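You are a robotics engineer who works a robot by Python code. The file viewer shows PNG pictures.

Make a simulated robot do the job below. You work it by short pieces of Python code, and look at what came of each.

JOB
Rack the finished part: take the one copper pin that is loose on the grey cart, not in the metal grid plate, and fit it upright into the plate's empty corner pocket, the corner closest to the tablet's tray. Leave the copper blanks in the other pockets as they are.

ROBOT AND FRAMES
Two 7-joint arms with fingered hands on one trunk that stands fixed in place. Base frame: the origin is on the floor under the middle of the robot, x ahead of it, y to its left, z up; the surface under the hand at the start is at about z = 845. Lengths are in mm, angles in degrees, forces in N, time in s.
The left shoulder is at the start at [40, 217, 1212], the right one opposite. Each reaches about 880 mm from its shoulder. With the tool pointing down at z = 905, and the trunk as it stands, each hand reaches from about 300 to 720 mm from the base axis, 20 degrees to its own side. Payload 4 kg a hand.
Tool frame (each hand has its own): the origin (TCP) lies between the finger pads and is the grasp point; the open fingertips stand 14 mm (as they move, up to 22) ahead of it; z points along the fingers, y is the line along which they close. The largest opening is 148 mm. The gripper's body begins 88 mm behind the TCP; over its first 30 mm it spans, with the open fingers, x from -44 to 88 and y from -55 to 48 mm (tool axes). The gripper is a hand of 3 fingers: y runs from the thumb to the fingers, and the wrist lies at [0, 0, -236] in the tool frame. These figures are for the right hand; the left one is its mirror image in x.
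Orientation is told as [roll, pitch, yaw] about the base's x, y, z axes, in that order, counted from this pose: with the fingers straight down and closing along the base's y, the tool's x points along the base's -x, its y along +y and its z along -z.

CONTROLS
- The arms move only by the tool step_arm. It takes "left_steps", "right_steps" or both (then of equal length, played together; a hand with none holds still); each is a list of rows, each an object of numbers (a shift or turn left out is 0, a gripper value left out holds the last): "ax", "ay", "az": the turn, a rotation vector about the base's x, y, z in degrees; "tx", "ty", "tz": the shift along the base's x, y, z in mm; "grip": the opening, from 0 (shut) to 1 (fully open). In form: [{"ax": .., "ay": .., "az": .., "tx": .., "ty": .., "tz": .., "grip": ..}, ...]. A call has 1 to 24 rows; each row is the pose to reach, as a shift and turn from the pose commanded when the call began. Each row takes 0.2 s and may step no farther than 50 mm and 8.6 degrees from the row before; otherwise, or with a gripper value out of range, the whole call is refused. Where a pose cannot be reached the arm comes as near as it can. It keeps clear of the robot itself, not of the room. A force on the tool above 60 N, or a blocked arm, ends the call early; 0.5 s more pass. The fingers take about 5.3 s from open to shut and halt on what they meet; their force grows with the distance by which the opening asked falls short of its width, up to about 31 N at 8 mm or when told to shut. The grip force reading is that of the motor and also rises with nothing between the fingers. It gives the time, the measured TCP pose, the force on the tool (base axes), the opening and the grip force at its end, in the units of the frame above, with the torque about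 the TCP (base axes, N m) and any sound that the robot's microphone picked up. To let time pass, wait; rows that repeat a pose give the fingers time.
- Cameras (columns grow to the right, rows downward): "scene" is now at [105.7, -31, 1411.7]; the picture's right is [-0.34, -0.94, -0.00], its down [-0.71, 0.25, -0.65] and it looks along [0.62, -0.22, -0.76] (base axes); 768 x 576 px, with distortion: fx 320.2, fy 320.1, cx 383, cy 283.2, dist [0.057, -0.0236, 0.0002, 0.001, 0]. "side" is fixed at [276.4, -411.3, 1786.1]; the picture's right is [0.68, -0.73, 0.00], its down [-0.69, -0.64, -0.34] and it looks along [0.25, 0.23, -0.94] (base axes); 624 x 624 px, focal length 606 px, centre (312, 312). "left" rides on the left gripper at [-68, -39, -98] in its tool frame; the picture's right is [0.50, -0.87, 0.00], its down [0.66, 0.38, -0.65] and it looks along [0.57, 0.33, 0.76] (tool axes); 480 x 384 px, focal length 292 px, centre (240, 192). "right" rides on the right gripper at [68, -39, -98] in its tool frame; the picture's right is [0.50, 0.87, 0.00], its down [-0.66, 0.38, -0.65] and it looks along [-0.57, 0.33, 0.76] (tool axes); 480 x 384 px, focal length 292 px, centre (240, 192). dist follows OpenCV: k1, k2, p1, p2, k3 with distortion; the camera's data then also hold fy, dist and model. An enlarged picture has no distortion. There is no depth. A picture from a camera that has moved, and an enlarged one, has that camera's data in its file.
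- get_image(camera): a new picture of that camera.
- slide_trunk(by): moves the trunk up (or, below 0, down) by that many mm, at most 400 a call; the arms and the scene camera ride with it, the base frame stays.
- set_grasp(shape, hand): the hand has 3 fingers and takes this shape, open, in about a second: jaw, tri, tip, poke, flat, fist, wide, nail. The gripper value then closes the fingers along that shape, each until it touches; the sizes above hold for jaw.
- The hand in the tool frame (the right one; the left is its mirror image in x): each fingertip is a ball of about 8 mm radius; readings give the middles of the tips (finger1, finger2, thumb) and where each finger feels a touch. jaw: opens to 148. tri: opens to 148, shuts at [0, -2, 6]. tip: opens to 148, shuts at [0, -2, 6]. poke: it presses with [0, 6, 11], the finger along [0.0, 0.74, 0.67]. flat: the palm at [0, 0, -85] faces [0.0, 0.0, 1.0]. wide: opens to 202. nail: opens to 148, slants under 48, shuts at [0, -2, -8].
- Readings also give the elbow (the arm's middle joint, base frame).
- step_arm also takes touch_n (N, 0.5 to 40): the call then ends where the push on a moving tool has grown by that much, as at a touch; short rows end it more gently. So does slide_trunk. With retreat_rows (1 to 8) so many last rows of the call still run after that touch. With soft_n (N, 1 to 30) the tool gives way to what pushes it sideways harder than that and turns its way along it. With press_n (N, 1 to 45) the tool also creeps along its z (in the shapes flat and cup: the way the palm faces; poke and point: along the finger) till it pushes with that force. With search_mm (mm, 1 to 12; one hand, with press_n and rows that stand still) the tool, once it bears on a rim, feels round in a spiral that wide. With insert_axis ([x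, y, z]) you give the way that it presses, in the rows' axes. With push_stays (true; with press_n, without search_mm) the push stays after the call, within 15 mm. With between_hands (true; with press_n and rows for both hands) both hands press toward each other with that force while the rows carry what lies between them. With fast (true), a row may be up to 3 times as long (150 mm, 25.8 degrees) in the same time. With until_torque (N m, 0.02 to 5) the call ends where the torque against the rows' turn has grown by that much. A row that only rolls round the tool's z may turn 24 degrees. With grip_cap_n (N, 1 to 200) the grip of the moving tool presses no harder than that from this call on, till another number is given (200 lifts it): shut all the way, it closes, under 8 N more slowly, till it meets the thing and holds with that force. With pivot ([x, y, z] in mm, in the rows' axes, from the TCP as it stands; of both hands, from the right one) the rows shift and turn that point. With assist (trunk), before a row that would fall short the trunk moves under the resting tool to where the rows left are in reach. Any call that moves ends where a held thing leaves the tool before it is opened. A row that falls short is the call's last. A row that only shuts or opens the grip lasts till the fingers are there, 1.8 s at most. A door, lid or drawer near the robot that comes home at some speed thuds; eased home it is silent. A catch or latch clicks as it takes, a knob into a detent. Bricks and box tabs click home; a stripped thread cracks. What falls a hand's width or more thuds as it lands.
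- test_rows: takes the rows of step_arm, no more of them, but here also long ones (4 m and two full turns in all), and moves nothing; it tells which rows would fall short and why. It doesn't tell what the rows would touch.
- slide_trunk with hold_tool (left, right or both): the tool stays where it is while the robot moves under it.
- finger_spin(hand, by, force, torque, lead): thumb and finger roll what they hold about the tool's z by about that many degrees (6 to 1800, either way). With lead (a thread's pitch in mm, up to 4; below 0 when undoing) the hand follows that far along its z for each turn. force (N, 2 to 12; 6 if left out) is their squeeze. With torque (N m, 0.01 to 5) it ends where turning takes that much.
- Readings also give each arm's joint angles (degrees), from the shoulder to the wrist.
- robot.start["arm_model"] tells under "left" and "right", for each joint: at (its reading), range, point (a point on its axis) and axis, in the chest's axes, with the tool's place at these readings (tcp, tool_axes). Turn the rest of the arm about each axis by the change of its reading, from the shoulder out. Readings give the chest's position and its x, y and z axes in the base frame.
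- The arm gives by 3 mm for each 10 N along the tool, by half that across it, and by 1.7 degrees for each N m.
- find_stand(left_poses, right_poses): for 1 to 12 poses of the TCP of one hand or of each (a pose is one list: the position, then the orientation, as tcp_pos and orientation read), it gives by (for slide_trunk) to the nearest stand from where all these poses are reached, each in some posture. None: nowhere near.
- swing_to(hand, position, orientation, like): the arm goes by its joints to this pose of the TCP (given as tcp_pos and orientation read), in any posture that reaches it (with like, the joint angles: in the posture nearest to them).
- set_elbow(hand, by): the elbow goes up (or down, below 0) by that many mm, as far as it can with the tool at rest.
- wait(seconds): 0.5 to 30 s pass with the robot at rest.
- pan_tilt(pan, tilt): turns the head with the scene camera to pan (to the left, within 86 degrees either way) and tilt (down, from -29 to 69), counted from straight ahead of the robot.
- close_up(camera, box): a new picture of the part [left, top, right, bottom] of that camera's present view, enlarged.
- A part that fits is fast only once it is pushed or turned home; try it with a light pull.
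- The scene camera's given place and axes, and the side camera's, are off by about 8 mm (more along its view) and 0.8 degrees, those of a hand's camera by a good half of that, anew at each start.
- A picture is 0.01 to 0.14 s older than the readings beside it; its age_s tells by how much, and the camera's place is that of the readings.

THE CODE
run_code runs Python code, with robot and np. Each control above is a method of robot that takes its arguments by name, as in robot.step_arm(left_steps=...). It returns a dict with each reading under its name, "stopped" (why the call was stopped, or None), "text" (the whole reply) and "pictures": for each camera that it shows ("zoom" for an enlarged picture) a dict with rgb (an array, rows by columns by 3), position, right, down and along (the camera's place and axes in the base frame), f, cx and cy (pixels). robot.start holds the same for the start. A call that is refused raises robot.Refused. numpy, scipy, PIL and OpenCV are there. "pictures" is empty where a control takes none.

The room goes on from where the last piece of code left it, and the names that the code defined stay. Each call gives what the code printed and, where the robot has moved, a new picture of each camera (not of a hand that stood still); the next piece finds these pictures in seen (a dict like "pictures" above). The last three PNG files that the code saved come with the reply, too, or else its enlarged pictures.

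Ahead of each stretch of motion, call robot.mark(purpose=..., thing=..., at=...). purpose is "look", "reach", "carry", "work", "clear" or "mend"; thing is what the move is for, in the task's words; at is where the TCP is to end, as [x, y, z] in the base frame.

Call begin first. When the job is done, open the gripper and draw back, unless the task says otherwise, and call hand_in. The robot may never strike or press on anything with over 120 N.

Request:
begin()

```text
The code runs in /workdir/runs/start0.
time_s: 0.0
left_tcp_pos: [452.2, 6.7, 1165.3]
left_orientation: [0.0, 0.1, 0.1]
left_ft_force: [-0.1, 0.5, 0.1]
left_wrist_torque: [-0.01, -0.01, -0.02]
left_finger_gap: 147.9
left_gripper_force: 0.0
left_shape: jaw
left_fingertips: [[-70.7, 41.4, 5.4], [71.7, 40.2, 5.9], [-0.1, -81.8, 6.0]]
left_joint angles: [110.5, 13.5, -83.2, 91.5, -113.5, 125.1, -52.6]
left_elbow: [378.9, 272.7, 1341.4]
right_tcp_pos: [409.6, -423.6, 1079.4]
right_orientation: [0.1, 0.0, 0.1]
right_ft_force: [-0.6, 0.7, -0.2]
right_wrist_torque: [-0.01, -0.01, 0.0]
right_finger_gap: 148.0
right_gripper_force: 0.1
right_shape: jaw
right_fingertips: [[71.2, 41.0, 6.0], [-71.7, 40.6, 5.9], [-0.3, -82.1, 5.8]]
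right_joint angles: [-23.3, 125.1, 15.2, 108.5, -85.7, 82.7, 91.6]
right_elbow: [152.7, -512.3, 1400.7]
trunk travel left (down, up): [-383.0, 123.0]
chest position: [4.5, -1.8, 1211.5]
chest axes: [[1.0, 0.0, -0.0041], [0.0, 1.0, 0.0017], [0.0041, -0.0017, 1.0]]
head pan, tilt: [-19.7, 48.8]
at 0 s; pictures: scene, right, left, side
```

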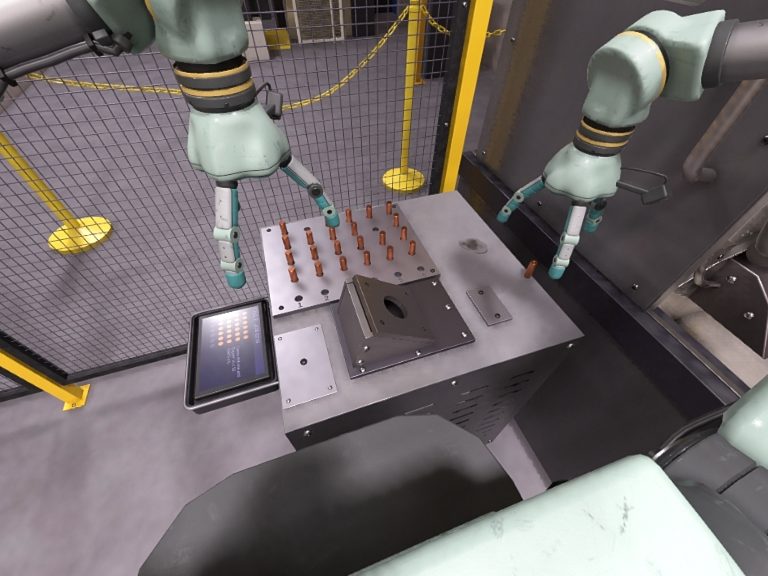

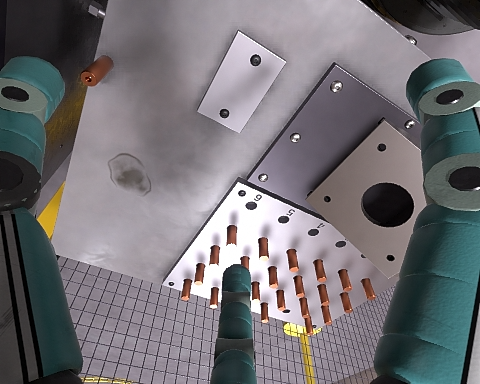

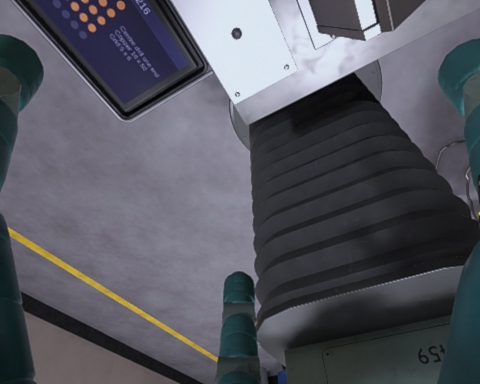

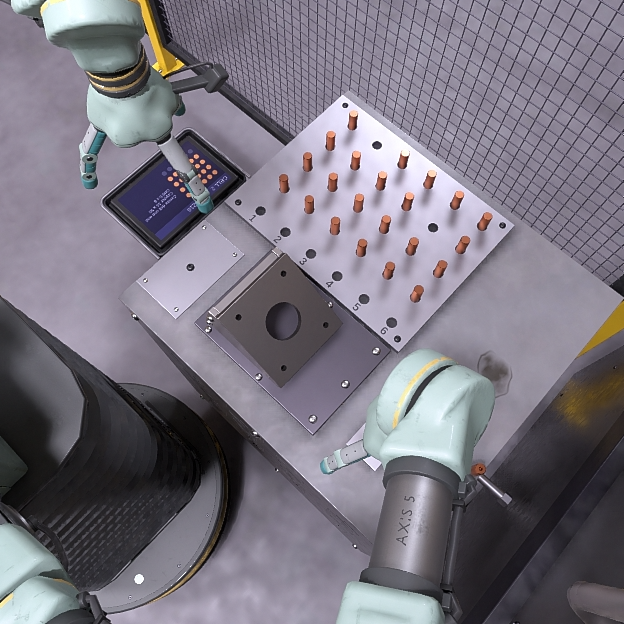

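```python
from PIL import Image
import cv2
S=robot.start
for k,v in S['pictures'].items():
    print(k,{a:(np.round(b,4).tolist() if a!='rgb' and not isinstance(b,str) else (b if isinstance(b,str) else b.shape)) for a,b in v.items()})
z1=robot.close_up(camera='scene',box=[490,235,586,307])
z2=robot.close_up(camera='scene',box=[255,255,383,351])
z3=robot.close_up(camera='side',box=[215,150,345,280])
print(z1['text'])
print({a:b for a,b in z1['pictures']['zoom'].items() if a!='rgb'})
print(S['arm_model'])
```

```text
scene {'position': [105.7, -31.0, 1411.7], 'right': [-0.3365, -0.9417, -0.0002], 'down': [-0.7116, 0.2544, -0.6549], 'along': [0.6168, -0.2202, -0.7557], 'f': 320.2, 'cx': 383.0, 'cy': 283.2, 'fy': 320.1, 'dist': [0.057, -0.0236, 0.0002, 0.001, 0.0], 'model': 'radial', 'age_s': 0.047, 'rgb': (576, 768, 3)}
right {'position': [340.3, -462.1, 1177.3], 'right': [-0.4992, 0.8666, -0.0002], 'down': [0.6551, 0.3775, 0.6545], 'along': [0.5672, 0.3265, -0.756], 'f': 292.0, 'cx': 240.0, 'cy': 192.0, 'age_s': 0.039, 'rgb': (384, 480, 3)}
left {'position': [521.2, -33.0, 1263.6], 'right': [-0.4985, -0.8669, 0.0012], 'down': [-0.655, 0.3775, 0.6546], 'along': [-0.5678, 0.3256, -0.756], 'f': 292.0, 'cx': 240.0, 'cy': 192.0, 'age_s': 0.053, 'rgb': (384, 480, 3)}
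side {'position': [276.4, -411.3, 1786.1], 'right': [0.6833, -0.7301, 0.0], 'down': [-0.6877, -0.6436, -0.3359], 'along': [0.2453, 0.2295, -0.9419], 'f': 605.8, 'cx': 312.0, 'cy': 312.0, 'age_s': 0.025, 'rgb': (624, 624, 3)}
8.06 times; it has an f, cx and cy of its own
{'position': array([ 105.7,  -31. , 1411.7]), 'right': array([-3.365e-01, -9.417e-01, -2.000e-04]), 'down': array([-0.7116,  0.2544, -0.6549]), 'along': array([ 0.6168, -0.2202, -0.7557]), 'f': 2581.2, 'cx': -846.0, 'cy': 385.4, 'age_s': 0.047}
{'left': {'at': [110.47, 13.45, -83.2, 91.51, -113.47, 125.05, -52.62], 'range': [[-66.0, 170.0], [-23.0, 147.0], [-147.0, 147.0], [2.0, 144.0], [-164.0, 164.0], [-164.0, 164.0], [-172.0, 172.0]], 'point': [[35.1, 148.5, 0.7], [35.1, 218.6, 0.6], [134.7, 244.2, 38.2], [372.6, 274.8, 131.9], [413.4, 194.7, 158.8], [441.7, 11.2, 193.7], [442.1, 11.0, 138.7]], 'axis': [[0.0, -1.0, 0.0017], [-0.3535, 0.0016, 0.9354], [-0.9098, -0.2332, -0.3434], [0.3768, -0.1167, -0.9189], [-0.1501, 0.9712, -0.1849], [0.521, 0.6909, 0.5012], [-0.0066, 0.0035, 1.0]], 'slides': [False, False, False, False, False, False, False], 'tcp': [443.3, 10.4, -42.0], 'tool_axes': [[-1.0, -0.002, -0.0066], [-0.002, 1.0, -0.0035], [0.0066, -0.0035, -1.0]]}, 'right': {'at': [-23.3, 125.1, 15.17, 108.45, -85.74, 82.67, 91.57], 'range': [[-66.0, 170.0], [-23.0, 147.0], [-147.0, 147.0], [2.0, 144.0], [-164.0, 164.0], [-164.0, 164.0], [-172.0, 172.0]], 'point': [[35.1, -144.4, 1.2], [35.1, -214.5, 1.3], [59.7, -304.1, 59.4], [146.5, -508.5, 189.6], [237.8, -494.7, 172.8], [398.5, -418.9, 108.6], [398.9, -419.0, 53.6]], 'axis': [[0.0, -1.0, 0.0017], [-0.9201, 0.0007, 0.3917], [0.2252, -0.8173, 0.5304], [0.0686, 0.5563, 0.8282], [0.8506, 0.4011, -0.3399], [-0.0203, 0.8649, -0.5016], [0.0076, -0.0015, -1.0]],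 'slides': [False, False, False, False, False, False, False], 'tcp': [400.3, -419.3, -127.1], 'tool_axes': [[-1.0, -0.0003, -0.0076], [-0.0003, 1.0, -0.0015], [0.0076, -0.0015, -1.0]]}}
at 0 s; pictures: 002_zoom.png, 003_zoom.png, 004_zoom.png
```

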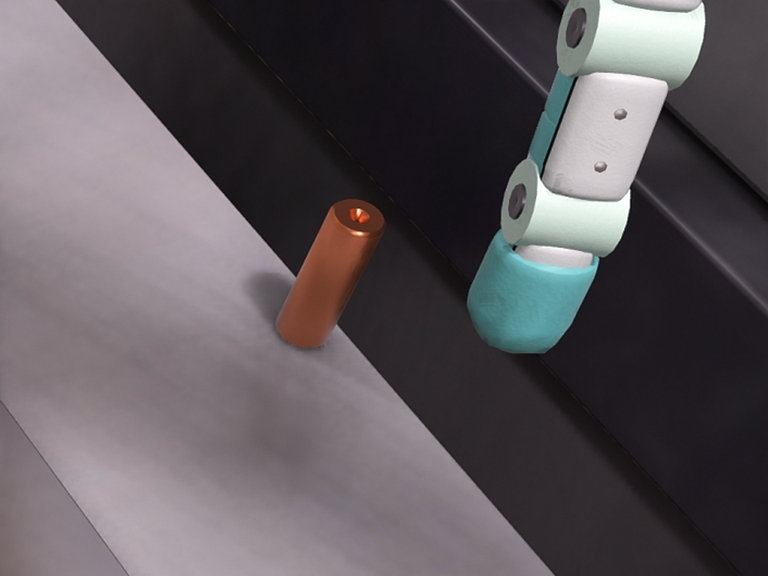

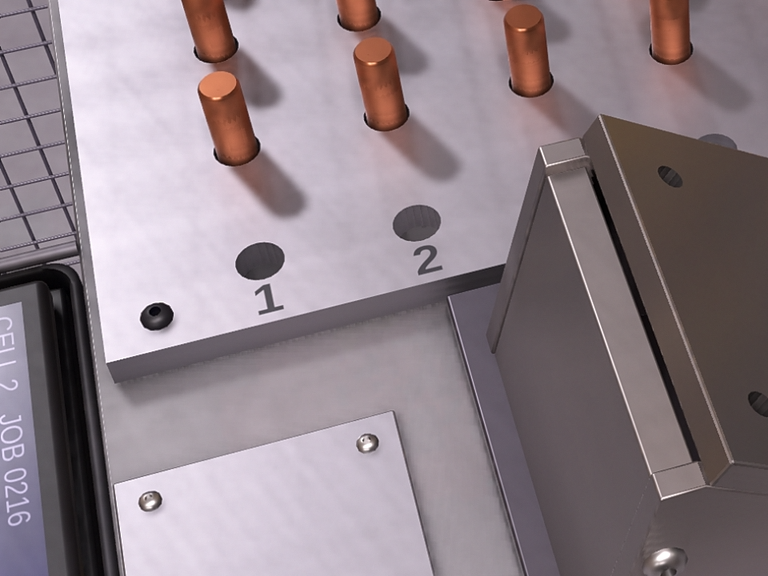

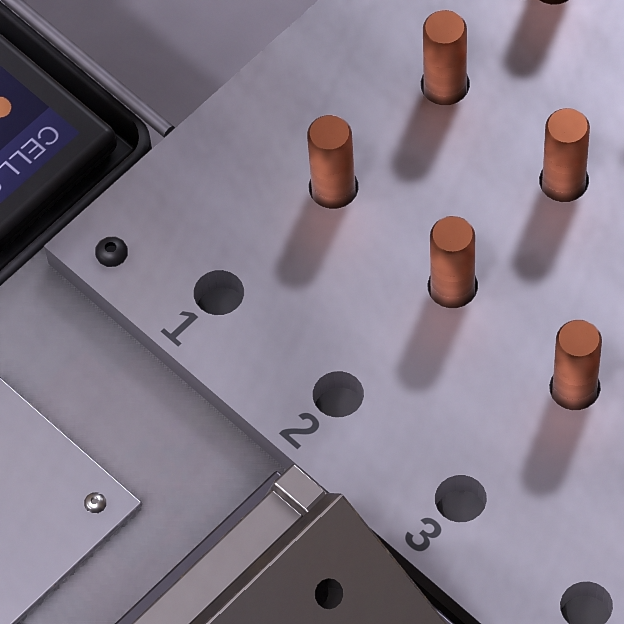

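```python
z4=robot.close_up(camera='side',box=[440,430,520,510])
z5=robot.close_up(camera='right',box=[55,35,145,107])
z6=robot.close_up(camera='left',box=[60,0,220,128])
```

```text
at 0 s; pictures: 005_zoom.png, 006_zoom.png, 007_zoom.png
```

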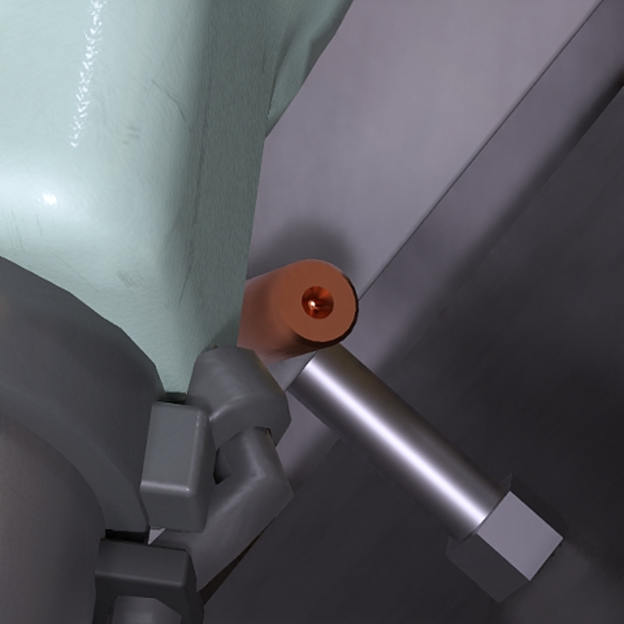

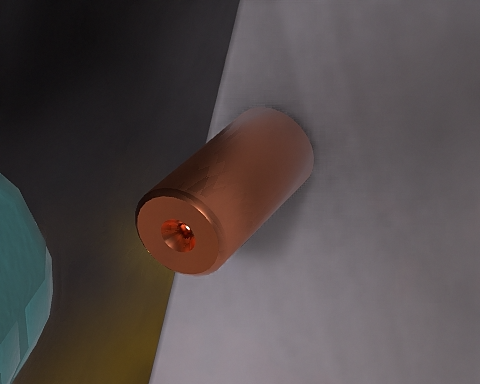

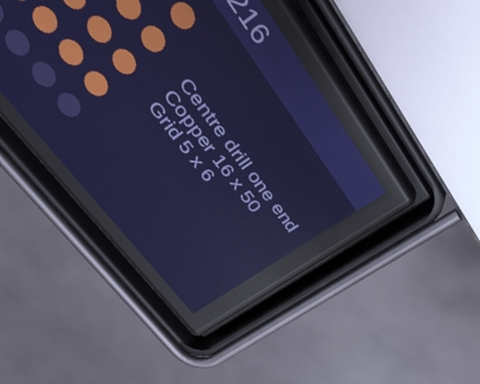

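```python
z7=robot.close_up(camera='side',box=[215,75,525,385])
z8=robot.close_up(camera='right',box=[160,160,390,344])
z9=robot.close_up(camera='scene',box=[250,180,450,330])
```

```text
at 0 s; pictures: 008_zoom.png, 009_zoom.png, 010_zoom.png
```

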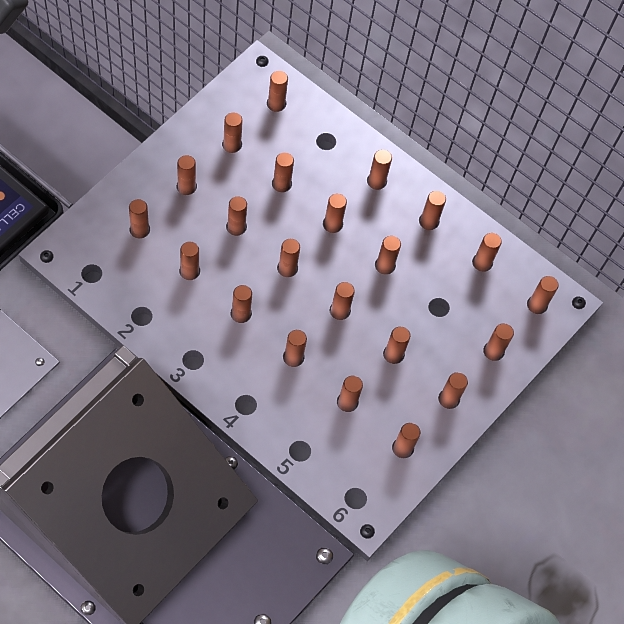

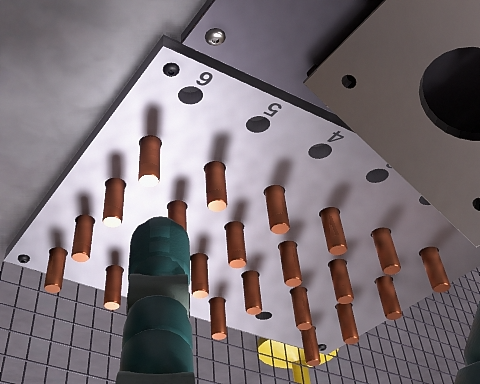

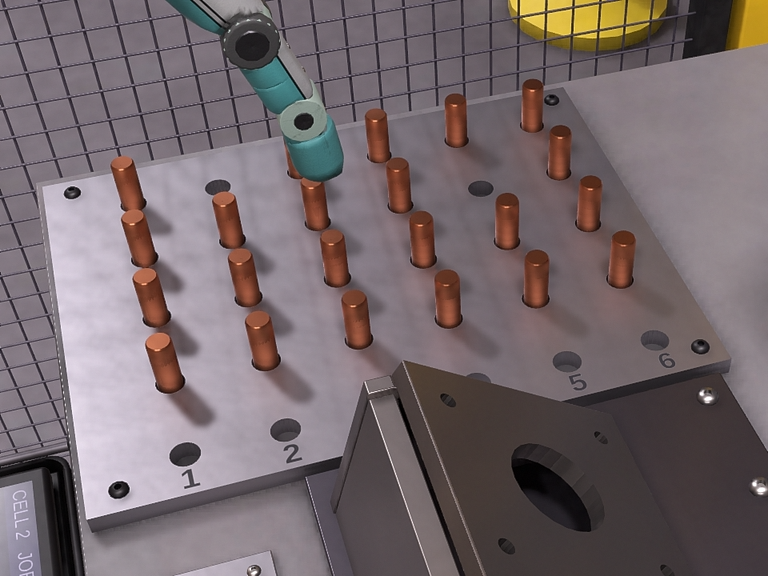

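```python
from scipy.spatial.transform import Rotation as Rot
from scipy.optimize import least_squares
np.set_printoptions(precision=2,suppress=True,linewidth=160)
def P(z): return z['pictures']['zoom']
def ray(p,uv):
    d=np.array(p['along'])+np.array(p['right'])*(uv[0]-p['cx'])/p['f']+np.array(p['down'])*(uv[1]-p['cy'])/p['f']
    return np.array(p['position'],float),d/np.linalg.norm(d)
def tri(obs):
    A=np.zeros((3,3));b=np.zeros(3);rs=[]
    for p,uv in obs:
        o,d=ray(p,uv);M=np.eye(3)-np.outer(d,d);A+=M;b+=M@o;rs.append((o,M))
    x=np.linalg.solve(A,b)
    return x,[round(float(np.linalg.norm(M@(x-o))),1) for o,M in rs]
def onz(p,uv,z):
    o,d=ray(p,uv);return o+d*(z-o[2])/d[2]
def proj(p,X):
    v=np.array(X,float)-np.array(p['position']);w=v@np.array(p['along'])
    return np.array([p['cx']+p['f']*(v@np.array(p['right']))/w,p['cy']+p['f']*(v@np.array(p['down']))/w]).T
Z={1:('scene',P(z1)),2:('scene',P(z2)),3:('side',P(z3)),4:('side',P(z4)),5:('right',P(z5)),7:('side',P(z7)),8:('right',P(z8)),9:('scene',P(z9))}
obs={'pin':[(1,(359,215.5)),(4,(317.5,302)),(5,(178.5,235))],
'p1':[(2,(260,261)),(3,(219,292))],
'p2':[(2,(417,222.5)),(3,(338.5,394))],
'p3':[(7,(193,360)),(8,(377.5,176))],
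'p4':[(7,(245.5,405)),(8,(320,151))],
'p5':[(7,(300,451)),(8,(258,124)),(9,(567,361.5))],
'p6':[(7,(355.5,498)),(8,(190.5,95)),(9,(654.5,340))],
's1':[(7,(46.5,256.5)),(9,(119,490))],
's6':[(7,(367,531)),(8,(171,69.5)),(9,(700.5,346.5))],
'sf6':[(7,(579,302.5)),(8,(23.5,258.5)),(9,(552,100))],
'sf1':[(7,(262,61.5)),(8,(322,348)),(9,(72,192.5))],
'e52':[(7,(326,141.5)),(9,(218,187)),(8,(263,315.5))],
'e45':[(7,(439,307.5)),(9,(481,188))],
'fxA':[(7,(138,400)),(9,(448,400))],
'fxB':[(7,(223,503.5)),(9,(601,438)),(8,(349,81.5))],
'fxC':[(7,(47,487.5)),(9,(506.5,546))],
'fxtop':[(3,(341,494)),(2,(601,115))],
}
for k,o in obs.items():
    print(k,*tri([(Z[i][1],uv) for i,uv in o]))
```

```text
pin [ 500.22 -539.61  877.52] [12.8, 5.8, 9.0]
p1 [589.56   2.23 852.82] [7.4, 7.4]
p2 [589.76 -56.94 851.1 ] [7.5, 7.5]
p3 [ 595.11 -113.37  856.85] [2.2, 2.2]
p4 [ 595.33 -172.96  855.76] [2.4, 2.4]
p5 [ 590.59 -235.13  852.41] [5.5, 7.0, 11.5]
p6 [ 590.99 -294.51  850.98] [5.7, 7.3, 12.0]
s1 [573.96  41.38 855.59] [7.1, 7.1]
s6 [ 576.15 -319.33  851.2 ] [5.6, 7.7, 12.2]
sf6 [ 849.27 -322.3   855.22] [9.9, 6.7, 15.1]
sf1 [848.92  36.57 860.58] [9.0, 5.2, 12.0]
e52 [825.75 -61.11 857.  ] [9.1, 12.4, 5.6]
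e45 [ 769.02 -237.23  846.3 ] [10.3, 10.3]
fxA [ 508.24 -135.41  936.09] [6.7, 6.7]
fxB [ 509.12 -223.4   875.5 ] [4.2, 10.6, 7.0]
fxC [ 412.57 -134.19  936.97] [5.6, 5.6]
fxtop [ 531.8  -119.04  948.  ] [7.4, 7.4]
at 0 s; pictures: none, as the robot has not moved
```

```python
def camR(p): return np.array([p['right'],p['down'],p['along']],float).T
def corr(p,d):
    R=camR(p);u,_,vt=np.linalg.svd(R);R=u@vt
    R2=R@Rot.from_rotvec(np.radians(d[3:6])).as_matrix()
    q=dict(p);q['position']=np.array(p['position'])+R@d[:3];q['right'],q['down'],q['along']=R2.T
    return q
cams=['scene','side','right'];sig={'scene':[5,5,8,.5,.5,.5],'side':[5,5,8,.5,.5,.5],'right':[3,3,4,.3,.3,.3]}
def BA(obs,Z,flat=('p1','p2','p3','p4','p5','p6','e52','e45'),show=True):
    names=[k for k in obs if len(obs[k])>1]
    x0=np.concatenate([np.zeros(18)]+[tri([(Z[i][1],uv) for i,uv in obs[k]])[0] for k in names])
    def res(x,pr=False):
        D={c:x[6*i:6*i+6] for i,c in enumerate(cams)};X=dict(zip(names,x[18:].reshape(-1,3)))
        C={i:corr(p,D[c]) for i,(c,p) in Z.items()}
        r=[D[c]/sig[c] for c in cams]
        for k in names:
            e=[(proj(C[i],X[k])-uv) for i,uv in obs[k]]
            if pr: print(k,X[k],[np.round(a,1).tolist() for a in e])
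            r+= [a/0.8 for a in e]
        zs=np.array([X[k][2] for k in flat if k in X]);r.append((zs-zs.mean())/0.2)
        return np.concatenate(r)
    s=least_squares(res,x0)
    D={c:s.x[6*i:6*i+6] for i,c in enumerate(cams)}
    if show:
        res(s.x,True);print(D);print('sd',np.sqrt(np.diag(np.linalg.inv(s.jac.T@s.jac)))[:24])
    return D,dict(zip(names,s.x[18:].reshape(-1,3)))
D,X=BA(obs,Z)
za=robot.close_up(camera='scene',box=[480,160,660,295])
zb=robot.close_up(camera='right',box=[0,40,120,136])
zc=robot.close_up(camera='right',box=[360,40,480,136])
```

```text
pin [ 499.28 -537.32  892.98] [[0.0, -0.1], [0.0, -0.1], [0.1, -0.1]]
p1 [594.98   0.64 856.78] [[-0.1, -0.1], [-0.0, 0.1]]
p2 [594.69 -59.01 856.79] [[0.0, 0.1], [0.0, -0.1]]
p3 [ 594.21 -117.98  856.81] [[-0.2, -0.3], [-0.3, -0.4]]
p4 [ 593.77 -177.69  856.79] [[0.1, -0.1], [0.0, -0.2]]
p5 [ 593.59 -237.24  856.77] [[-0.1, -0.0], [-0.1, 0.3], [0.2, 0.1]]
p6 [ 593.42 -296.59  856.77] [[-0.0, 0.2], [0.0, 0.5], [0.2, 0.1]]
s1 [579.79  40.22 858.13] [[0.0, 0.0], [-0.0, -0.0]]
s6 [ 578.37 -321.44  857.58] [[0.2, 0.2], [0.2, 0.1], [-0.1, 0.1]]
sf6 [ 856.   -322.86  856.97] [[0.0, 0.4], [-0.2, 0.2], [-0.3, -0.0]]
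sf1 [856.38  38.82 858.9 ] [[-0.3, -0.2], [-0.1, -0.2], [0.1, -0.1]]
e52 [832.34 -60.17 856.78] [[0.4, 0.1], [-0.0, 0.2], [0.3, 0.3]]
e45 [ 771.98 -238.29  856.79] [[0.1, -0.1], [0.0, 0.2]]
fxA [ 512.66 -137.83  944.  ] [[-0.0, -0.5], [0.3, 0.2]]
fxB [ 511.85 -226.16  880.33] [[-0.3, -0.3], [0.1, -0.2], [-0.1, -0.3]]
fxC [ 417.36 -137.24  944.41] [[0.0, -0.2], [0.1, 0.1]]
fxtop [ 536.21 -121.28  955.41] [[0.0, 0.4], [-0.3, -0.2]]
{'scene': array([-1.28, -8.25, -6.5 ,  0.46, -0.31, -0.89]), 'side': array([ 1.87,  0.13,  1.82, -0.15,  0.15,  0.3 ]), 'right': array([ 1.6 , -2.78,  1.32, -0.08, -0.18, -0.06])}
sd [3.56 3.16 4.68 0.18 0.24 0.19 3.53 3.42 5.77 0.24 0.22 0.22 2.66 2.58 3.42 0.16 0.22 0.21 3.89 3.33 5.18 4.8  5.17 5.37]
at 0 s; pictures: 011_zoom.png, 012_zoom.png, 013_zoom.png
```

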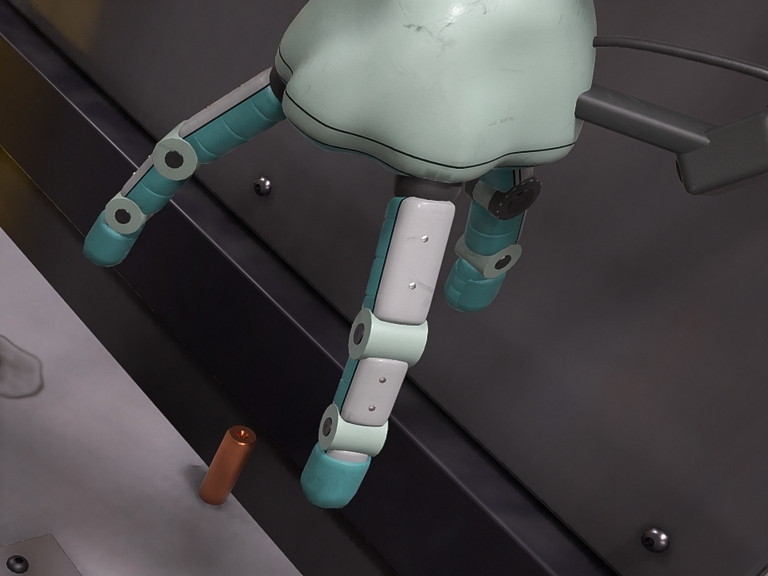

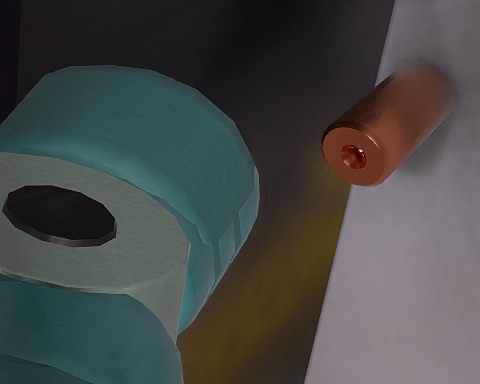

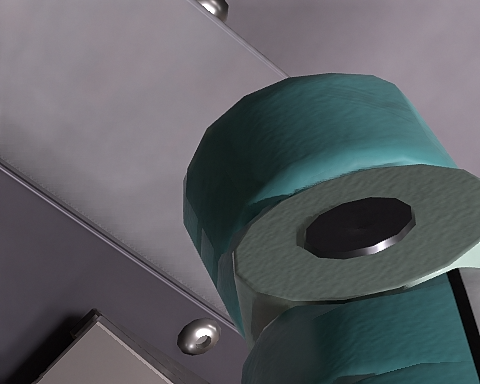

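```python
zd=robot.close_up(camera='scene',box=[430,0,768,330])
ze=robot.close_up(camera='side',box=[330,290,624,624])
def smooth(n):
    t=np.arange(1,n+1)/n
    return 3*t**2-2*t**3
def rows_from(pts,grips=None,rv=None):
    out=[]
    for i,p in enumerate(pts):
        r={'tx':float(p[0]),'ty':float(p[1]),'tz':float(p[2])}
        if grips is not None: r['grip']=float(grips[i])
        if rv is not None: r.update(ax=float(rv[i][0]),ay=float(rv[i][1]),az=float(rv[i][2]))
        out.append(r)
    return out
p0=np.array(S['right_tcp_pos']);p1=np.array([500,-538,945.])
print(robot.test_rows(right_steps=rows_from([p1-p0,np.array([500,-538,885.])-p0,np.array([520,-450,1020.])-p0,np.array([595,1,1020.])-p0,np.array([595,1,885.])-p0]))['text'])
```

```text
right hand would fall short: row 4, 5 (row 4: joint 1, 2 at its end (1 is at the shoulder); short by 233.0 mm and 0.0 degrees; another posture of the arm reaches the last pose; with assist the robot looks for a place from which the rows are in reach)
right fingertips at the last pose, as now bent (base frame): [[522.0, 44.0, 880.0], [664.0, 44.0, 880.0], [593.0, -79.0, 880.0]]
at 0 s; pictures: scene, side, 014_zoom.png, 015_zoom.png
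```

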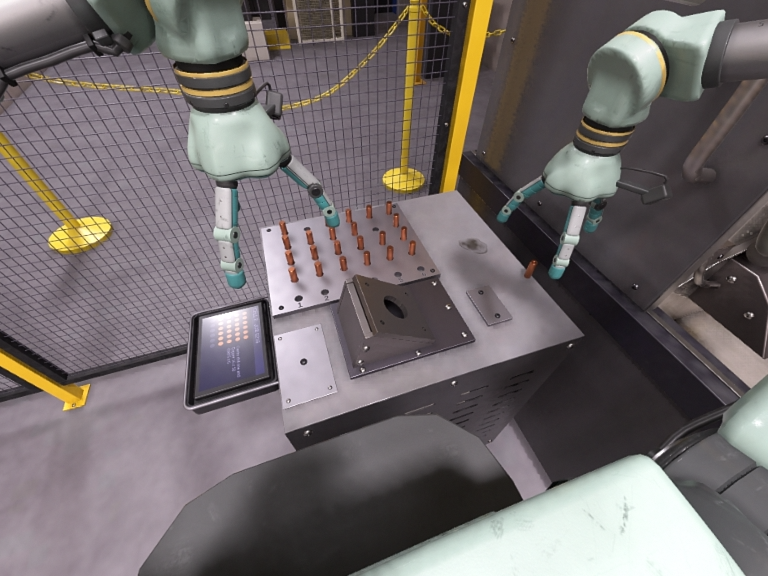

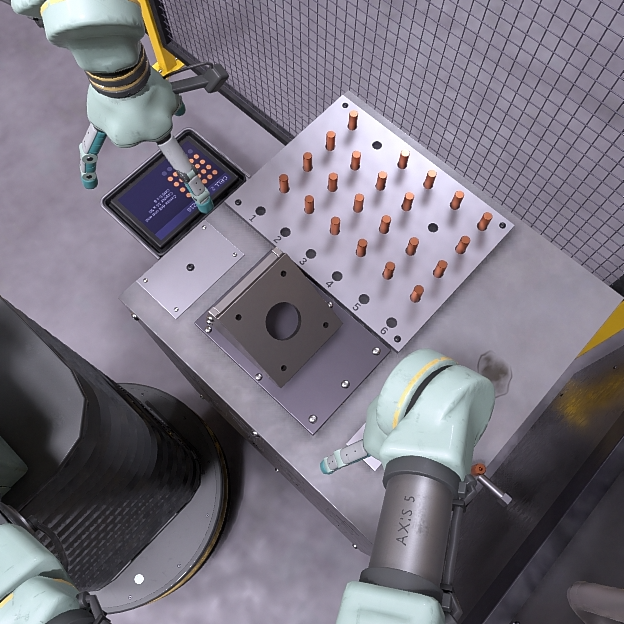

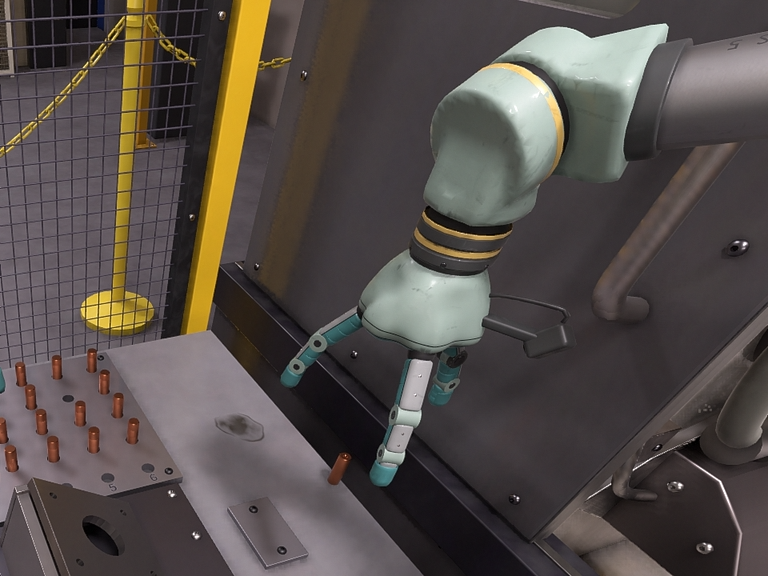

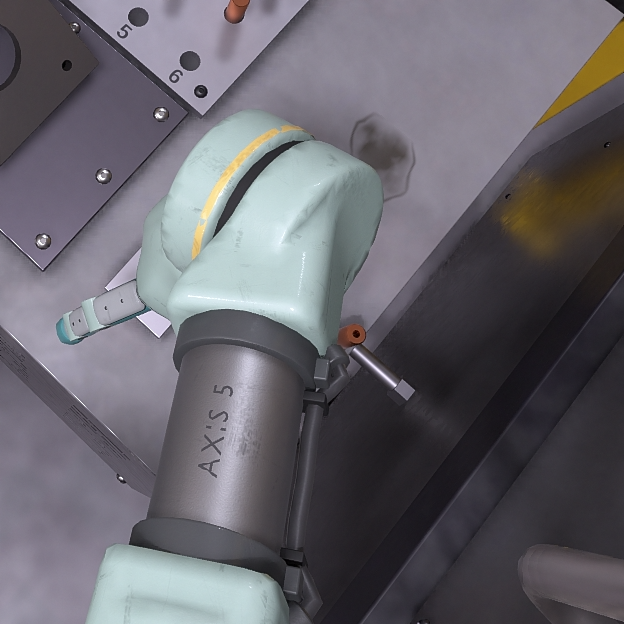

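```python
Cd=corr(P(zd),D['scene']);Ce=corr(P(ze),D['side'])
print('handle',tri([(Cd,(606,303)),(Ce,(542,568))]))
print('rivet',tri([(Cd,(514,499)),(Ce,(422,622))]))
print('bolt',onz(Ce,(404,390),800))
AM=S['arm_model']
print([k for k in S.keys()])
chest=np.array(S['chest position']);CA=np.array(S['chest axes']).T
def fk(q,hand='right',chest=chest,CA=CA):
    m=AM[hand];R=np.eye(3);t=np.zeros(3);pts=[]
    for i in range(7):
        p=np.array(m['point'][i]);a=np.array(m['axis'][i]);a=a/np.linalg.norm(a)
        pts.append(R@p+t)
        Ri=Rot.from_rotvec(a*np.radians(q[i]-m['at'][i])).as_matrix()
        t=t+R@(p-Ri@p);R=R@Ri
    tcp=R@np.array(m['tcp'])+t
    T=R@np.array(m['tool_axes']).T
    return chest+CA@tcp,CA@T,np.array([chest+CA@p for p in pts])
R0=np.diag([-1.,1,-1])
def Rtool(o): return Rot.from_euler('xyz',o,degrees=True).as_matrix()@R0
q0=np.array(S['right_joint angles']);print(fk(q0))
lo,hi=np.array(AM['right']['range']).T
def ik(pos,ori,qs,w=0.02):
    Rt=Rtool(ori)
    def r(q):
        p,R,_=fk(q);return np.concatenate([p-pos,200*Rot.from_matrix(R@Rt.T).as_rotvec(),w*(q-qs)])
    s=least_squares(r,np.clip(qs,lo+1,hi-1),bounds=(lo,hi));return s.x,np.linalg.norm(s.fun[:6])
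rng=np.random.default_rng(0)
for name,pos in (('pin',[500,-538,1000]),('pocket',[595,1,960])):
    sol=[]
    for k in range(40):
        q,e=ik(np.array(pos,float),[0,0,0],rng.uniform(lo,hi))
        if e<1: sol.append(q)
    print(name)
    for q in sorted(sol,key=lambda q:q[0]): print(np.round(q),fk(q)[2][3].round())
```

```text
handle (array([ 405.35, -643.2 , 1148.95]), [2.4, 2.4])
rivet (array([ 372.  , -694.16,  889.2 ]), [1.5, 1.5])
bolt [ 513.15 -607.2   800.  ]
['stopped', 'text', 'time_s', 'left_tcp_pos', 'left_orientation', 'left_ft_force', 'left_wrist_torque', 'left_finger_gap', 'left_gripper_force', 'left_shape', 'left_fingertips', 'left_joint angles', 'left_elbow', 'right_tcp_pos', 'right_orientation', 'right_ft_force', 'right_wrist_torque', 'right_finger_gap', 'right_gripper_force', 'right_shape', 'right_fingertips', 'right_joint angles', 'right_elbow', 'trunk travel left (down, up)', 'chest position', 'chest axes', 'head pan, tilt', 'pictures', 'arm_model']
(array([ 404.  , -420.43, 1082.06]), array([[-1., -0.,  0.],
       [-0.,  1.,  0.],
       [-0.,  0., -1.]]), array([[  39.6 , -146.2 , 1212.31],
       [  39.61, -216.3 , 1212.29],
       [  64.44, -306.  , 1270.14],
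       [ 151.78, -510.61, 1399.65],
       [ 242.99, -496.69, 1382.49],
       [ 403.35, -420.61, 1317.77],
       [ 403.48, -420.57, 1262.77]]))
pin
[-66. 118.  54.  70. 135. -96. -57.] [ 223. -527. 1275.]
[-60. 121.  41.  71. -94.  89.  66.] [ 228. -519. 1296.]
[-59. 122.  39.  70. -92.  88.  66.] [ 229. -518. 1300.]
[-58. 122.  38.  70. -92.  88.  66.] [ 229. -517. 1301.]
[-58. 122.  37.  71. 140. -87. -64.] [ 230. -516. 1304.]
[-56. 124.  32.  71. -87.  85.  66.] [ 232. -512. 1312.]
[-51. 147. -14.  71. -27.  61.  46.] [ 292. -421. 1381.]
[-50. 136.   5.  71. -57.  69.  60.] [ 259. -470. 1360.]
[  59.   54.  -25.   71.  131. -164.  -18.] [ 248. -503. 1120.]
[ 59.  54. -26.  70. 164. 163.  15.] [ 247. -504. 1121.]
[ 59.  54. -26.  70. 164. 163.  15.] [ 248. -504. 1121.]
[  67.   60.  -45.   71. -164.  140.   38.] [ 233. -522. 1154.]
[  68.   60.  -46.   71. -163.  140.   39.] [ 233. -523. 1156.]
[  70.   61.  -50.   71.  124. -136.  -35.] [ 231. -525. 1163.]
[ 72.  12.  54.  71.  49. 164. -52.] [ 381. -314. 1120.]
[ 72.  12.  54.  70.  49. 164. -52.] [ 381. -314. 1120.]
[ 94.   5.  91.  71.  51. 109. -20.] [ 400. -277. 1235.]
[ 94.   5.  92.  71.  51. 108. -20.] [ 400. -277. 1238.]
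[ 108.    8.  116.   71.  -94.  -84. -136.] [ 383. -296. 1313.]
[115.  13. 129.  71.  26.  74.   6.] [ 365. -320. 1346.]
[ 124.   57. -147.   71.  -87.   85.   66.] [ 232. -512. 1311.]
[ 124.   22.  147.   71. -143.  -63. -121.] [ 331. -366. 1377.]
pocket
[  66.  -11.  -29.   56.   99. -164.   19.] [ 375. -134. 1089.]
[  66.  -11.  -29.   56.   99. -164.   19.] [ 375. -134. 1089.]
[  66.   -9.  -32.   56.  100. -160.   17.] [ 378. -141. 1092.]
[ 67.  -9. -34.  56. 142. 159.  58.] [ 379. -145. 1094.]
[ 70.  -5. -45.  56. 164. 148.  73.] [ 387. -165. 1109.]
[ 70.  -5. -45.  56. 164. 148.  73.] [ 387. -165. 1109.]
[ 70.  -5. -45.  56. 164. 148.  73.] [ 387. -165. 1109.]
[ 70.  -5. -45.  56. 164. 148.  73.] [ 387. -165. 1109.]
[  71.   -4.  -49.   56.  105. -144.   12.] [ 390. -171. 1115.]
[  85.    3.  -82.   56. -137.  115.  105.] [ 405. -203. 1183.]
[  86.    3.  -84.   56. -134.  113.  106.] [ 405. -204. 1188.]
[  88.    3.  -89.   56. -127.  109.  109.] [ 406. -204. 1199.]
[  89.    3.  -92.   56. -123.  106.  110.] [ 406. -204. 1206.]
[  97.    1. -111.   56. -100.   92.  114.] [ 404. -196. 1248.]
[  98.    1. -113.   56.  137.  -91.  -12.] [ 403. -194. 1252.]
[  98.    1. -113.   56.  137.  -90.  -12.] [ 403. -194. 1254.]
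[  99.    0. -115.   56.  -94.   89.  115.] [ 403. -192. 1257.]
[ 107.   -5. -136.   56.  -67.   76.  112.] [ 393. -164. 1296.]
[ 109.   -8. -145.   56.  -55.   72.  109.] [ 386. -147. 1309.]
at 0 s; pictures: none, as the robot has not moved
```

```python
def body_pts(q):
    p,R,J=fk(q);out=[]
    for t,r in (([71,41,6],12),([-71,41,6],12),([0,-82,6],12),([68,-39,-98],22),([105,-60,-115],22),([0,0,-110],55),([0,0,-170],40),([0,0,-236],60)):
        out.append((p+R@np.array(t,float),r))
    for s in np.linspace(0,1,8): out.append((J[3]*(1-s)+J[5]*s,55))
    return out
def clr(q):
    h=1e9;w=1e9;zmin=1e9
    for c,r in body_pts(q):
        d=np.hypot(c[0]-405,c[1]+643) if c[2]>1149 else np.linalg.norm(c-[405,-643,1149])
        h=min(h,d-r-15);w=min(w,c[1]-r+695);zmin=min(zmin,c[2]-r)
    return h,w,zmin
for pos in ([500,-538,960],[470,-500,980],[450,-470,1000],[430,-450,1020]):
  for j1 in (60,70,80,90):
    q,e=ik(np.array(pos,float),[0,0,-60],np.array([j1,65,-j1+5,85,-135,115,125.]))
    path=[q0+(q-q0)*s for s in np.linspace(0,1,21)]
    tp=np.array([fk(a)[0] for a in path]);c=np.array([clr(a) for a in path])
    tilt=max(np.degrees(np.arccos(-fk(a)[1][2,2])) for a in path)
    print(pos,q.round(),round(e,1),'elb',fk(q)[2][3].round(),'len',np.linalg.norm(np.diff(tp,axis=0),axis=1).sum().round(),'mid',tp[10].round(),'clr',c.min(0).round(),'tilt',round(tilt))
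```

```text
code8:19: RuntimeWarning: invalid value encountered in arccos
  tilt=max(np.degrees(np.arccos(-fk(a)[1][2,2])) for a in path)
Traceback (most recent call last):
  File "code8", line 20, in <module>
    print(pos,q.round(),round(e,1),'elb',fk(q)[2][3].round(),'len',np.linalg.norm(np.diff(tp,axis=0),axis=1).sum().round(),'mid',tp[10].round(),'clr',c.min(0).round(),'tilt',round(tilt))
                                                                                                                                                                              ~~~~~^^^^^^
ValueError: cannot convert float NaN to integer
at 0 s; pictures: none, as the robot has not moved
```

```python
for pos in ([500,-538,960],[470,-500,980],[450,-470,1000],[430,-450,1020]):
  for j1 in (40,60,80,100):
    q,e=ik(np.array(pos,float),[0,0,-60],np.array([j1,65,-j1+5,85,-135,115,125.]))
    path=[q0+(q-q0)*s for s in np.linspace(0,1,21)]
    tp=np.array([fk(a)[0] for a in path]);c=np.array([clr(a) for a in path])
    tilt=max(np.degrees(np.arccos(np.clip(-fk(a)[1][2,2],-1,1))) for a in path)
    print(pos,q.round(),round(e,1),'elb',fk(q)[2][3].round(),'len',np.linalg.norm(np.diff(tp,axis=0),axis=1).sum().round(),'mid',tp[10].round(),'clr',c.min(0).round(),'tilt',round(tilt))
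```

```text
[500, -538, 960] [  66.   62.  -52.   71. -151.  126.  109.] 0.0 elb [ 225. -526. 1150.] len 425.0 mid [ 365. -614. 1015.] clr [-43.  10. 923.] tilt 7
[500, -538, 960] [  71.   63.  -62.   71. -143.  120.  113.] 0.0 elb [ 222. -531. 1166.] len 425.0 mid [ 362. -608. 1008.] clr [-42.   9. 918.] tilt 7
[500, -538, 960] [  79.   65.  -76.   71. -133.  113.  118.] 0.0 elb [ 221. -534. 1185.] len 429.0 mid [ 358. -602.  997.] clr [-41.   7. 908.] tilt 9
[500, -538, 960] [  89.   65.  -91.   71. -123.  106.  122.] 0.0 elb [ 221. -535. 1208.] len 439.0 mid [ 354. -592.  983.] clr [-39.   5. 896.] tilt 12
[470, -500, 980] [  63.   66.  -50.   86. -150.  132.  117.] 0.0 elb [ 201. -540. 1153.] len 369.0 mid [ 352. -579. 1024.] clr [ -3.  43. 948.] tilt 4
[470, -500, 980] [  70.   68.  -60.   86. -142.  125.  122.] 0.0 elb [ 198. -544. 1170.] len 371.0 mid [ 349. -576. 1019.] clr [ -3.  45. 943.] tilt 6
[470, -500, 980] [  80.   69.  -75.   86. -133.  117.  127.] 0.0 elb [ 196. -547. 1192.] len 377.0 mid [ 346. -571. 1010.] clr [ -4.  41. 934.] tilt 8
[470, -500, 980] [  92.   70.  -92.   86. -125.  109.  131.] 0.0 elb [ 195. -548. 1216.] len 390.0 mid [ 342. -564.  998.] clr [ -3.  36. 922.] tilt 11
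[450, -470, 1000] [  64.   68.  -49.   95. -150.  136.  122.] 0.0 elb [ 192. -545. 1160.] len 340.0 mid [ 342. -557. 1030.] clr [ 24.  58. 966.] tilt 3
[450, -470, 1000] [  71.   69.  -59.   95. -142.  129.  127.] 0.0 elb [ 189. -549. 1176.] len 342.0 mid [ 340. -553. 1026.] clr [ 23.  58. 961.] tilt 5
[450, -470, 1000] [  81.   71.  -74.   95. -134.  121.  132.] 0.0 elb [ 186. -552. 1198.] len 349.0 mid [ 337. -549. 1019.] clr [ 22.  58. 953.] tilt 8
[450, -470, 1000] [  94.   72.  -92.   95. -125.  113.  136.] 0.0 elb [ 184. -553. 1223.] len 363.0 mid [ 334. -543. 1007.] clr [ 22.  57. 941.] tilt 11
[430, -450, 1020] [  65.   69.  -49.  102. -149.  140.  125.] 0.0 elb [ 184. -550. 1168.] len 317.0 mid [ 333. -540. 1037.] clr [ 43.  58. 982.] tilt 3
[430, -450, 1020] [  72.   71.  -59.  102. -142.  133.  130.] 0.0 elb [ 181. -553. 1184.] len 319.0 mid [ 332. -537. 1034.] clr [ 42.  58. 979.] tilt 5
[430, -450, 1020] [  83.   73.  -73.  102. -134.  125.  135.] 0.0 elb [ 177. -556. 1205.] len 327.0 mid [ 329. -534. 1027.] clr [ 41.  58. 970.] tilt 8
[430, -450, 1020] [  97.   73.  -91.  102. -126.  117.  140.] 0.0 elb [ 173. -557. 1229.] len 342.0 mid [ 326. -528. 1017.] clr [ 40.  58. 959.] tilt 11
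at 0 s; pictures: none, as the robot has not moved
```

```python
robot.mark(purpose='look',thing='loose copper pin and the room beside the right elbow',at=[409.6,-423.6,1079.4])
r=robot.pan_tilt(pan=-68,tilt=32)
print(r['text'])
```

```text
time_s: 1.6
left_tcp_pos: [452.2, 7.2, 1165.1]
left_orientation: [0.1, 0.1, 0.1]
left_ft_force: [-0.5, -0.6, 0.1]
left_wrist_torque: [0.0, 0.0, -0.05]
left_finger_gap: 147.9
left_gripper_force: 0.2
left_shape: jaw
left_fingertips: [[-70.7, 41.4, 5.4], [71.7, 40.2, 5.9], [-0.1, -81.8, 6.0]]
left_joint angles: [110.5, 13.5, -83.3, 91.5, -113.4, 125.1, -52.7]
left_elbow: [380.2, 270.7, 1343.9]
right_tcp_pos: [409.5, -423.7, 1079.1]
right_orientation: [0.2, 0.1, 0.1]
right_ft_force: [0.2, 0.7, 0.4]
right_wrist_torque: [-0.03, -0.02, 0.01]
right_finger_gap: 148.0
right_gripper_force: 0.0
right_shape: jaw
right_fingertips: [[71.2, 41.0, 6.0], [-71.7, 40.6, 5.9], [-0.3, -82.1, 5.8]]
right_joint angles: [-23.3, 125.1, 15.1, 108.4, -85.7, 82.7, 91.5]
right_elbow: [152.7, -512.3, 1400.7]
trunk travel left (down, up): [-383.0, 123.0]
chest position: [4.5, -1.9, 1211.5]
chest axes: [[1.0, 0.0, -0.0041], [0.0, 1.0, 0.0017], [0.0041, -0.0017, 1.0]]
head pan, tilt: [-68.0, 32.0]
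at 2 s; pictures: scene, side
```

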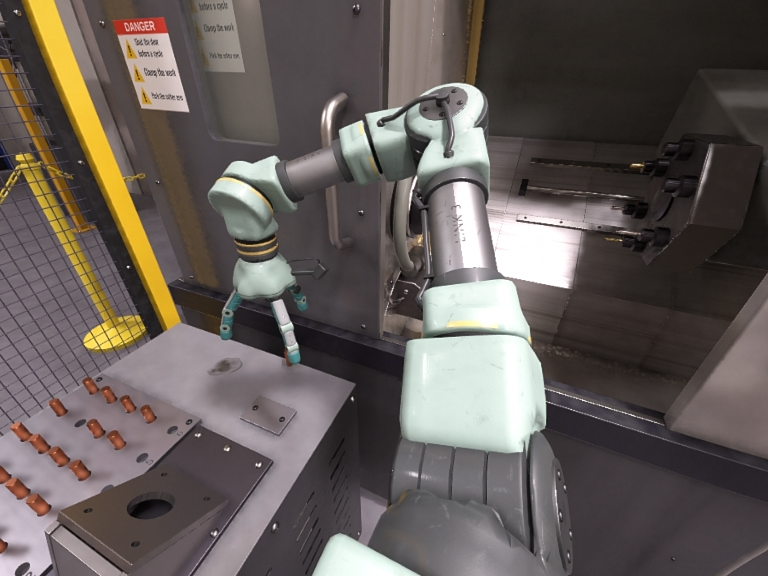

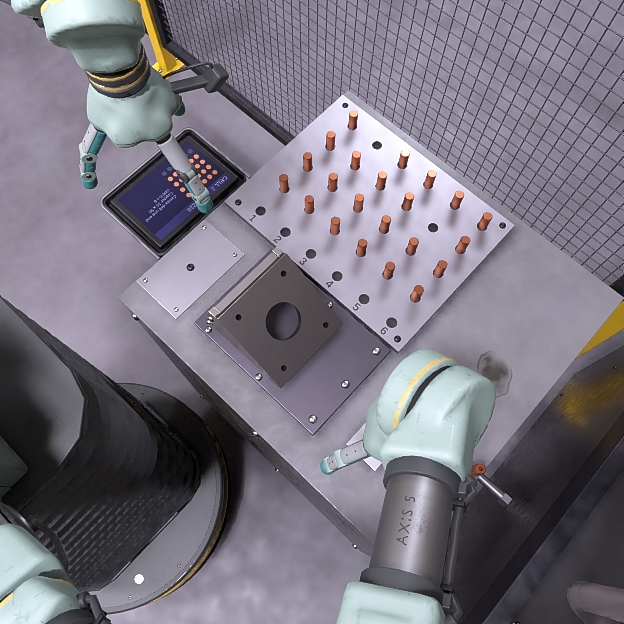

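```python
pos=[438,-455,1010]
q,e=ik(np.array(pos,float),[0,0,-60],np.array([80,65,-75,85,-135,115,125.]))
c=np.array([clr(q0+(q-q0)*s) for s in np.linspace(0,1,41)]);print(q,e,c.min(0))
robot.mark(purpose='reach',thing='loose copper pin',at=pos)
r=robot.swing_to(hand='right',position=pos,orientation=[0,0,-60],like=[float(a) for a in q])
print(r['text'])
rB=r
```

```text
[  82.11   71.86  -73.51   99.65 -133.73  123.26  134.56] 0.003610863052250971 [ 34.59  57.99 962.16]
time_s: 6.5
left_tcp_pos: [452.3, 6.7, 1165.5]
left_orientation: [0.1, 0.1, 0.1]
left_ft_force: [-0.2, -0.3, 0.1]
left_wrist_torque: [0.01, -0.02, -0.01]
left_finger_gap: 147.9
left_gripper_force: 0.0
left_shape: jaw
left_fingertips: [[-70.7, 41.4, 5.4], [71.7, 40.2, 5.9], [-0.1, -81.8, 6.0]]
left_joint angles: [110.4, 13.4, -83.0, 91.5, -113.7, 125.4, -52.8]
left_elbow: [377.4, 270.0, 1341.0]
right_tcp_pos: [437.5, -454.5, 1009.4]
right_orientation: [0.1, 0.2, -60.1]
right_ft_force: [0.9, -0.2, -0.3]
right_wrist_torque: [-0.01, 0.0, -0.01]
right_finger_gap: 148.0
right_gripper_force: 0.0
right_shape: jaw
right_fingertips: [[71.2, 41.0, 6.0], [-71.7, 40.6, 5.9], [-0.3, -82.1, 5.8]]
right_joint angles: [79.9, 72.3, -70.1, 101.1, -134.9, 124.9, 134.4]
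right_elbow: [180.7, -556.9, 1200.9]
trunk travel left (down, up): [-383.0, 123.0]
chest position: [4.6, -2.1, 1211.6]
chest axes: [[1.0, 0.0, -0.0042], [0.0, 1.0, 0.0019], [0.0042, -0.0019, 1.0]]
head pan, tilt: [-68.0, 32.0]
at 6 s; pictures: scene, right, side
```

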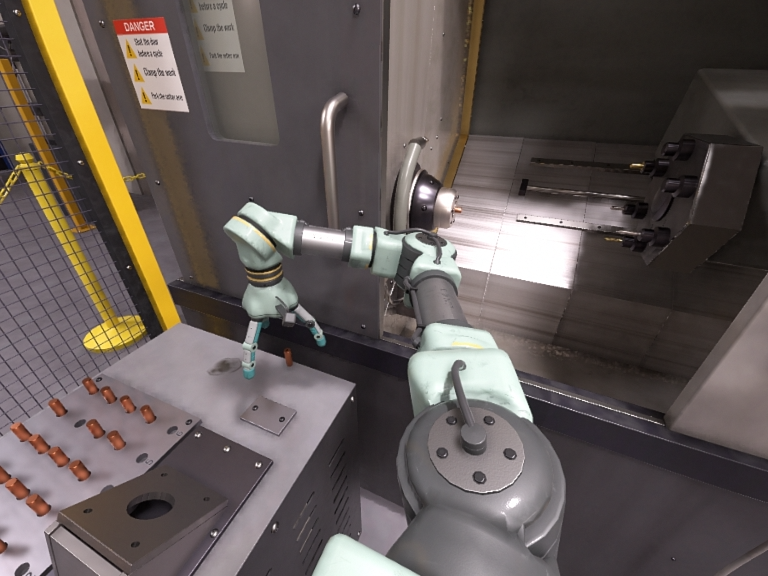

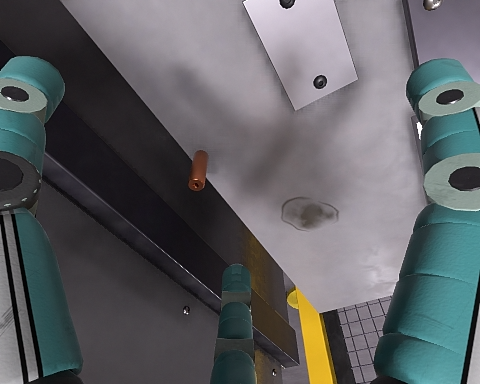

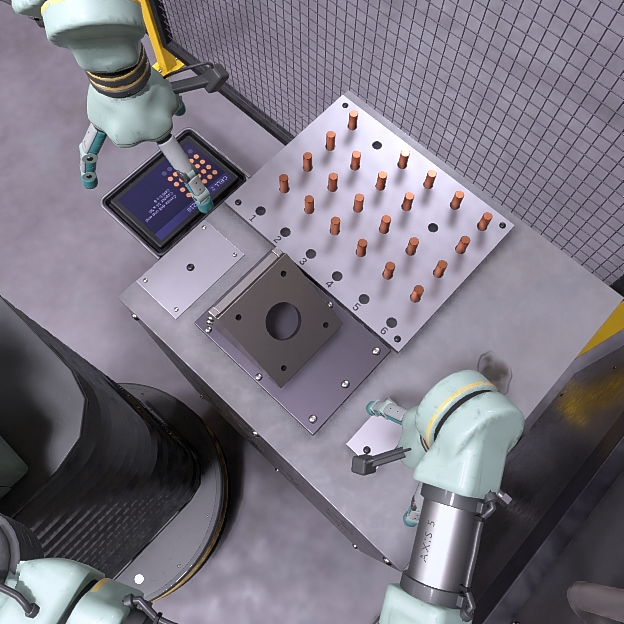

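```python
z10=robot.close_up(camera='right',box=[155,135,245,207])
z11=robot.close_up(camera='scene',box=[228,295,348,385])
z12=robot.close_up(camera='right',box=[235,0,385,120])
p0=np.array([438,-455,1010.])
print(robot.test_rows(right_steps=rows_from([np.array(a,float)-p0 for a in ([500,-538,930],[500,-538,885],[500,-530,950],[520,-430,1020],[580,-200,1020],[595,1,1020],[595,1,885])],rv=[[0,0,0]]*3+[[0,0,10],[0,0,40],[0,0,60],[0,0,60]]),
  left_steps=rows_from([[0,0,0]]*3+[[-20,100,0],[-50,260,0],[-50,260,0],[-50,260,0]]))['text'])
```

```text
every row is in reach
left fingertips at the last pose, as now bent (base frame): [[472.0, 309.0, 1160.0], [330.0, 309.0, 1160.0], [402.0, 186.0, 1160.0]]
right fingertips at the last pose, as now bent (base frame): [[524.0, 42.0, 879.0], [666.0, 42.0, 879.0], [595.0, -81.0, 879.0]]
at 6 s; pictures: scene, side, 022_zoom.png, 023_zoom.png, 024_zoom.png
```

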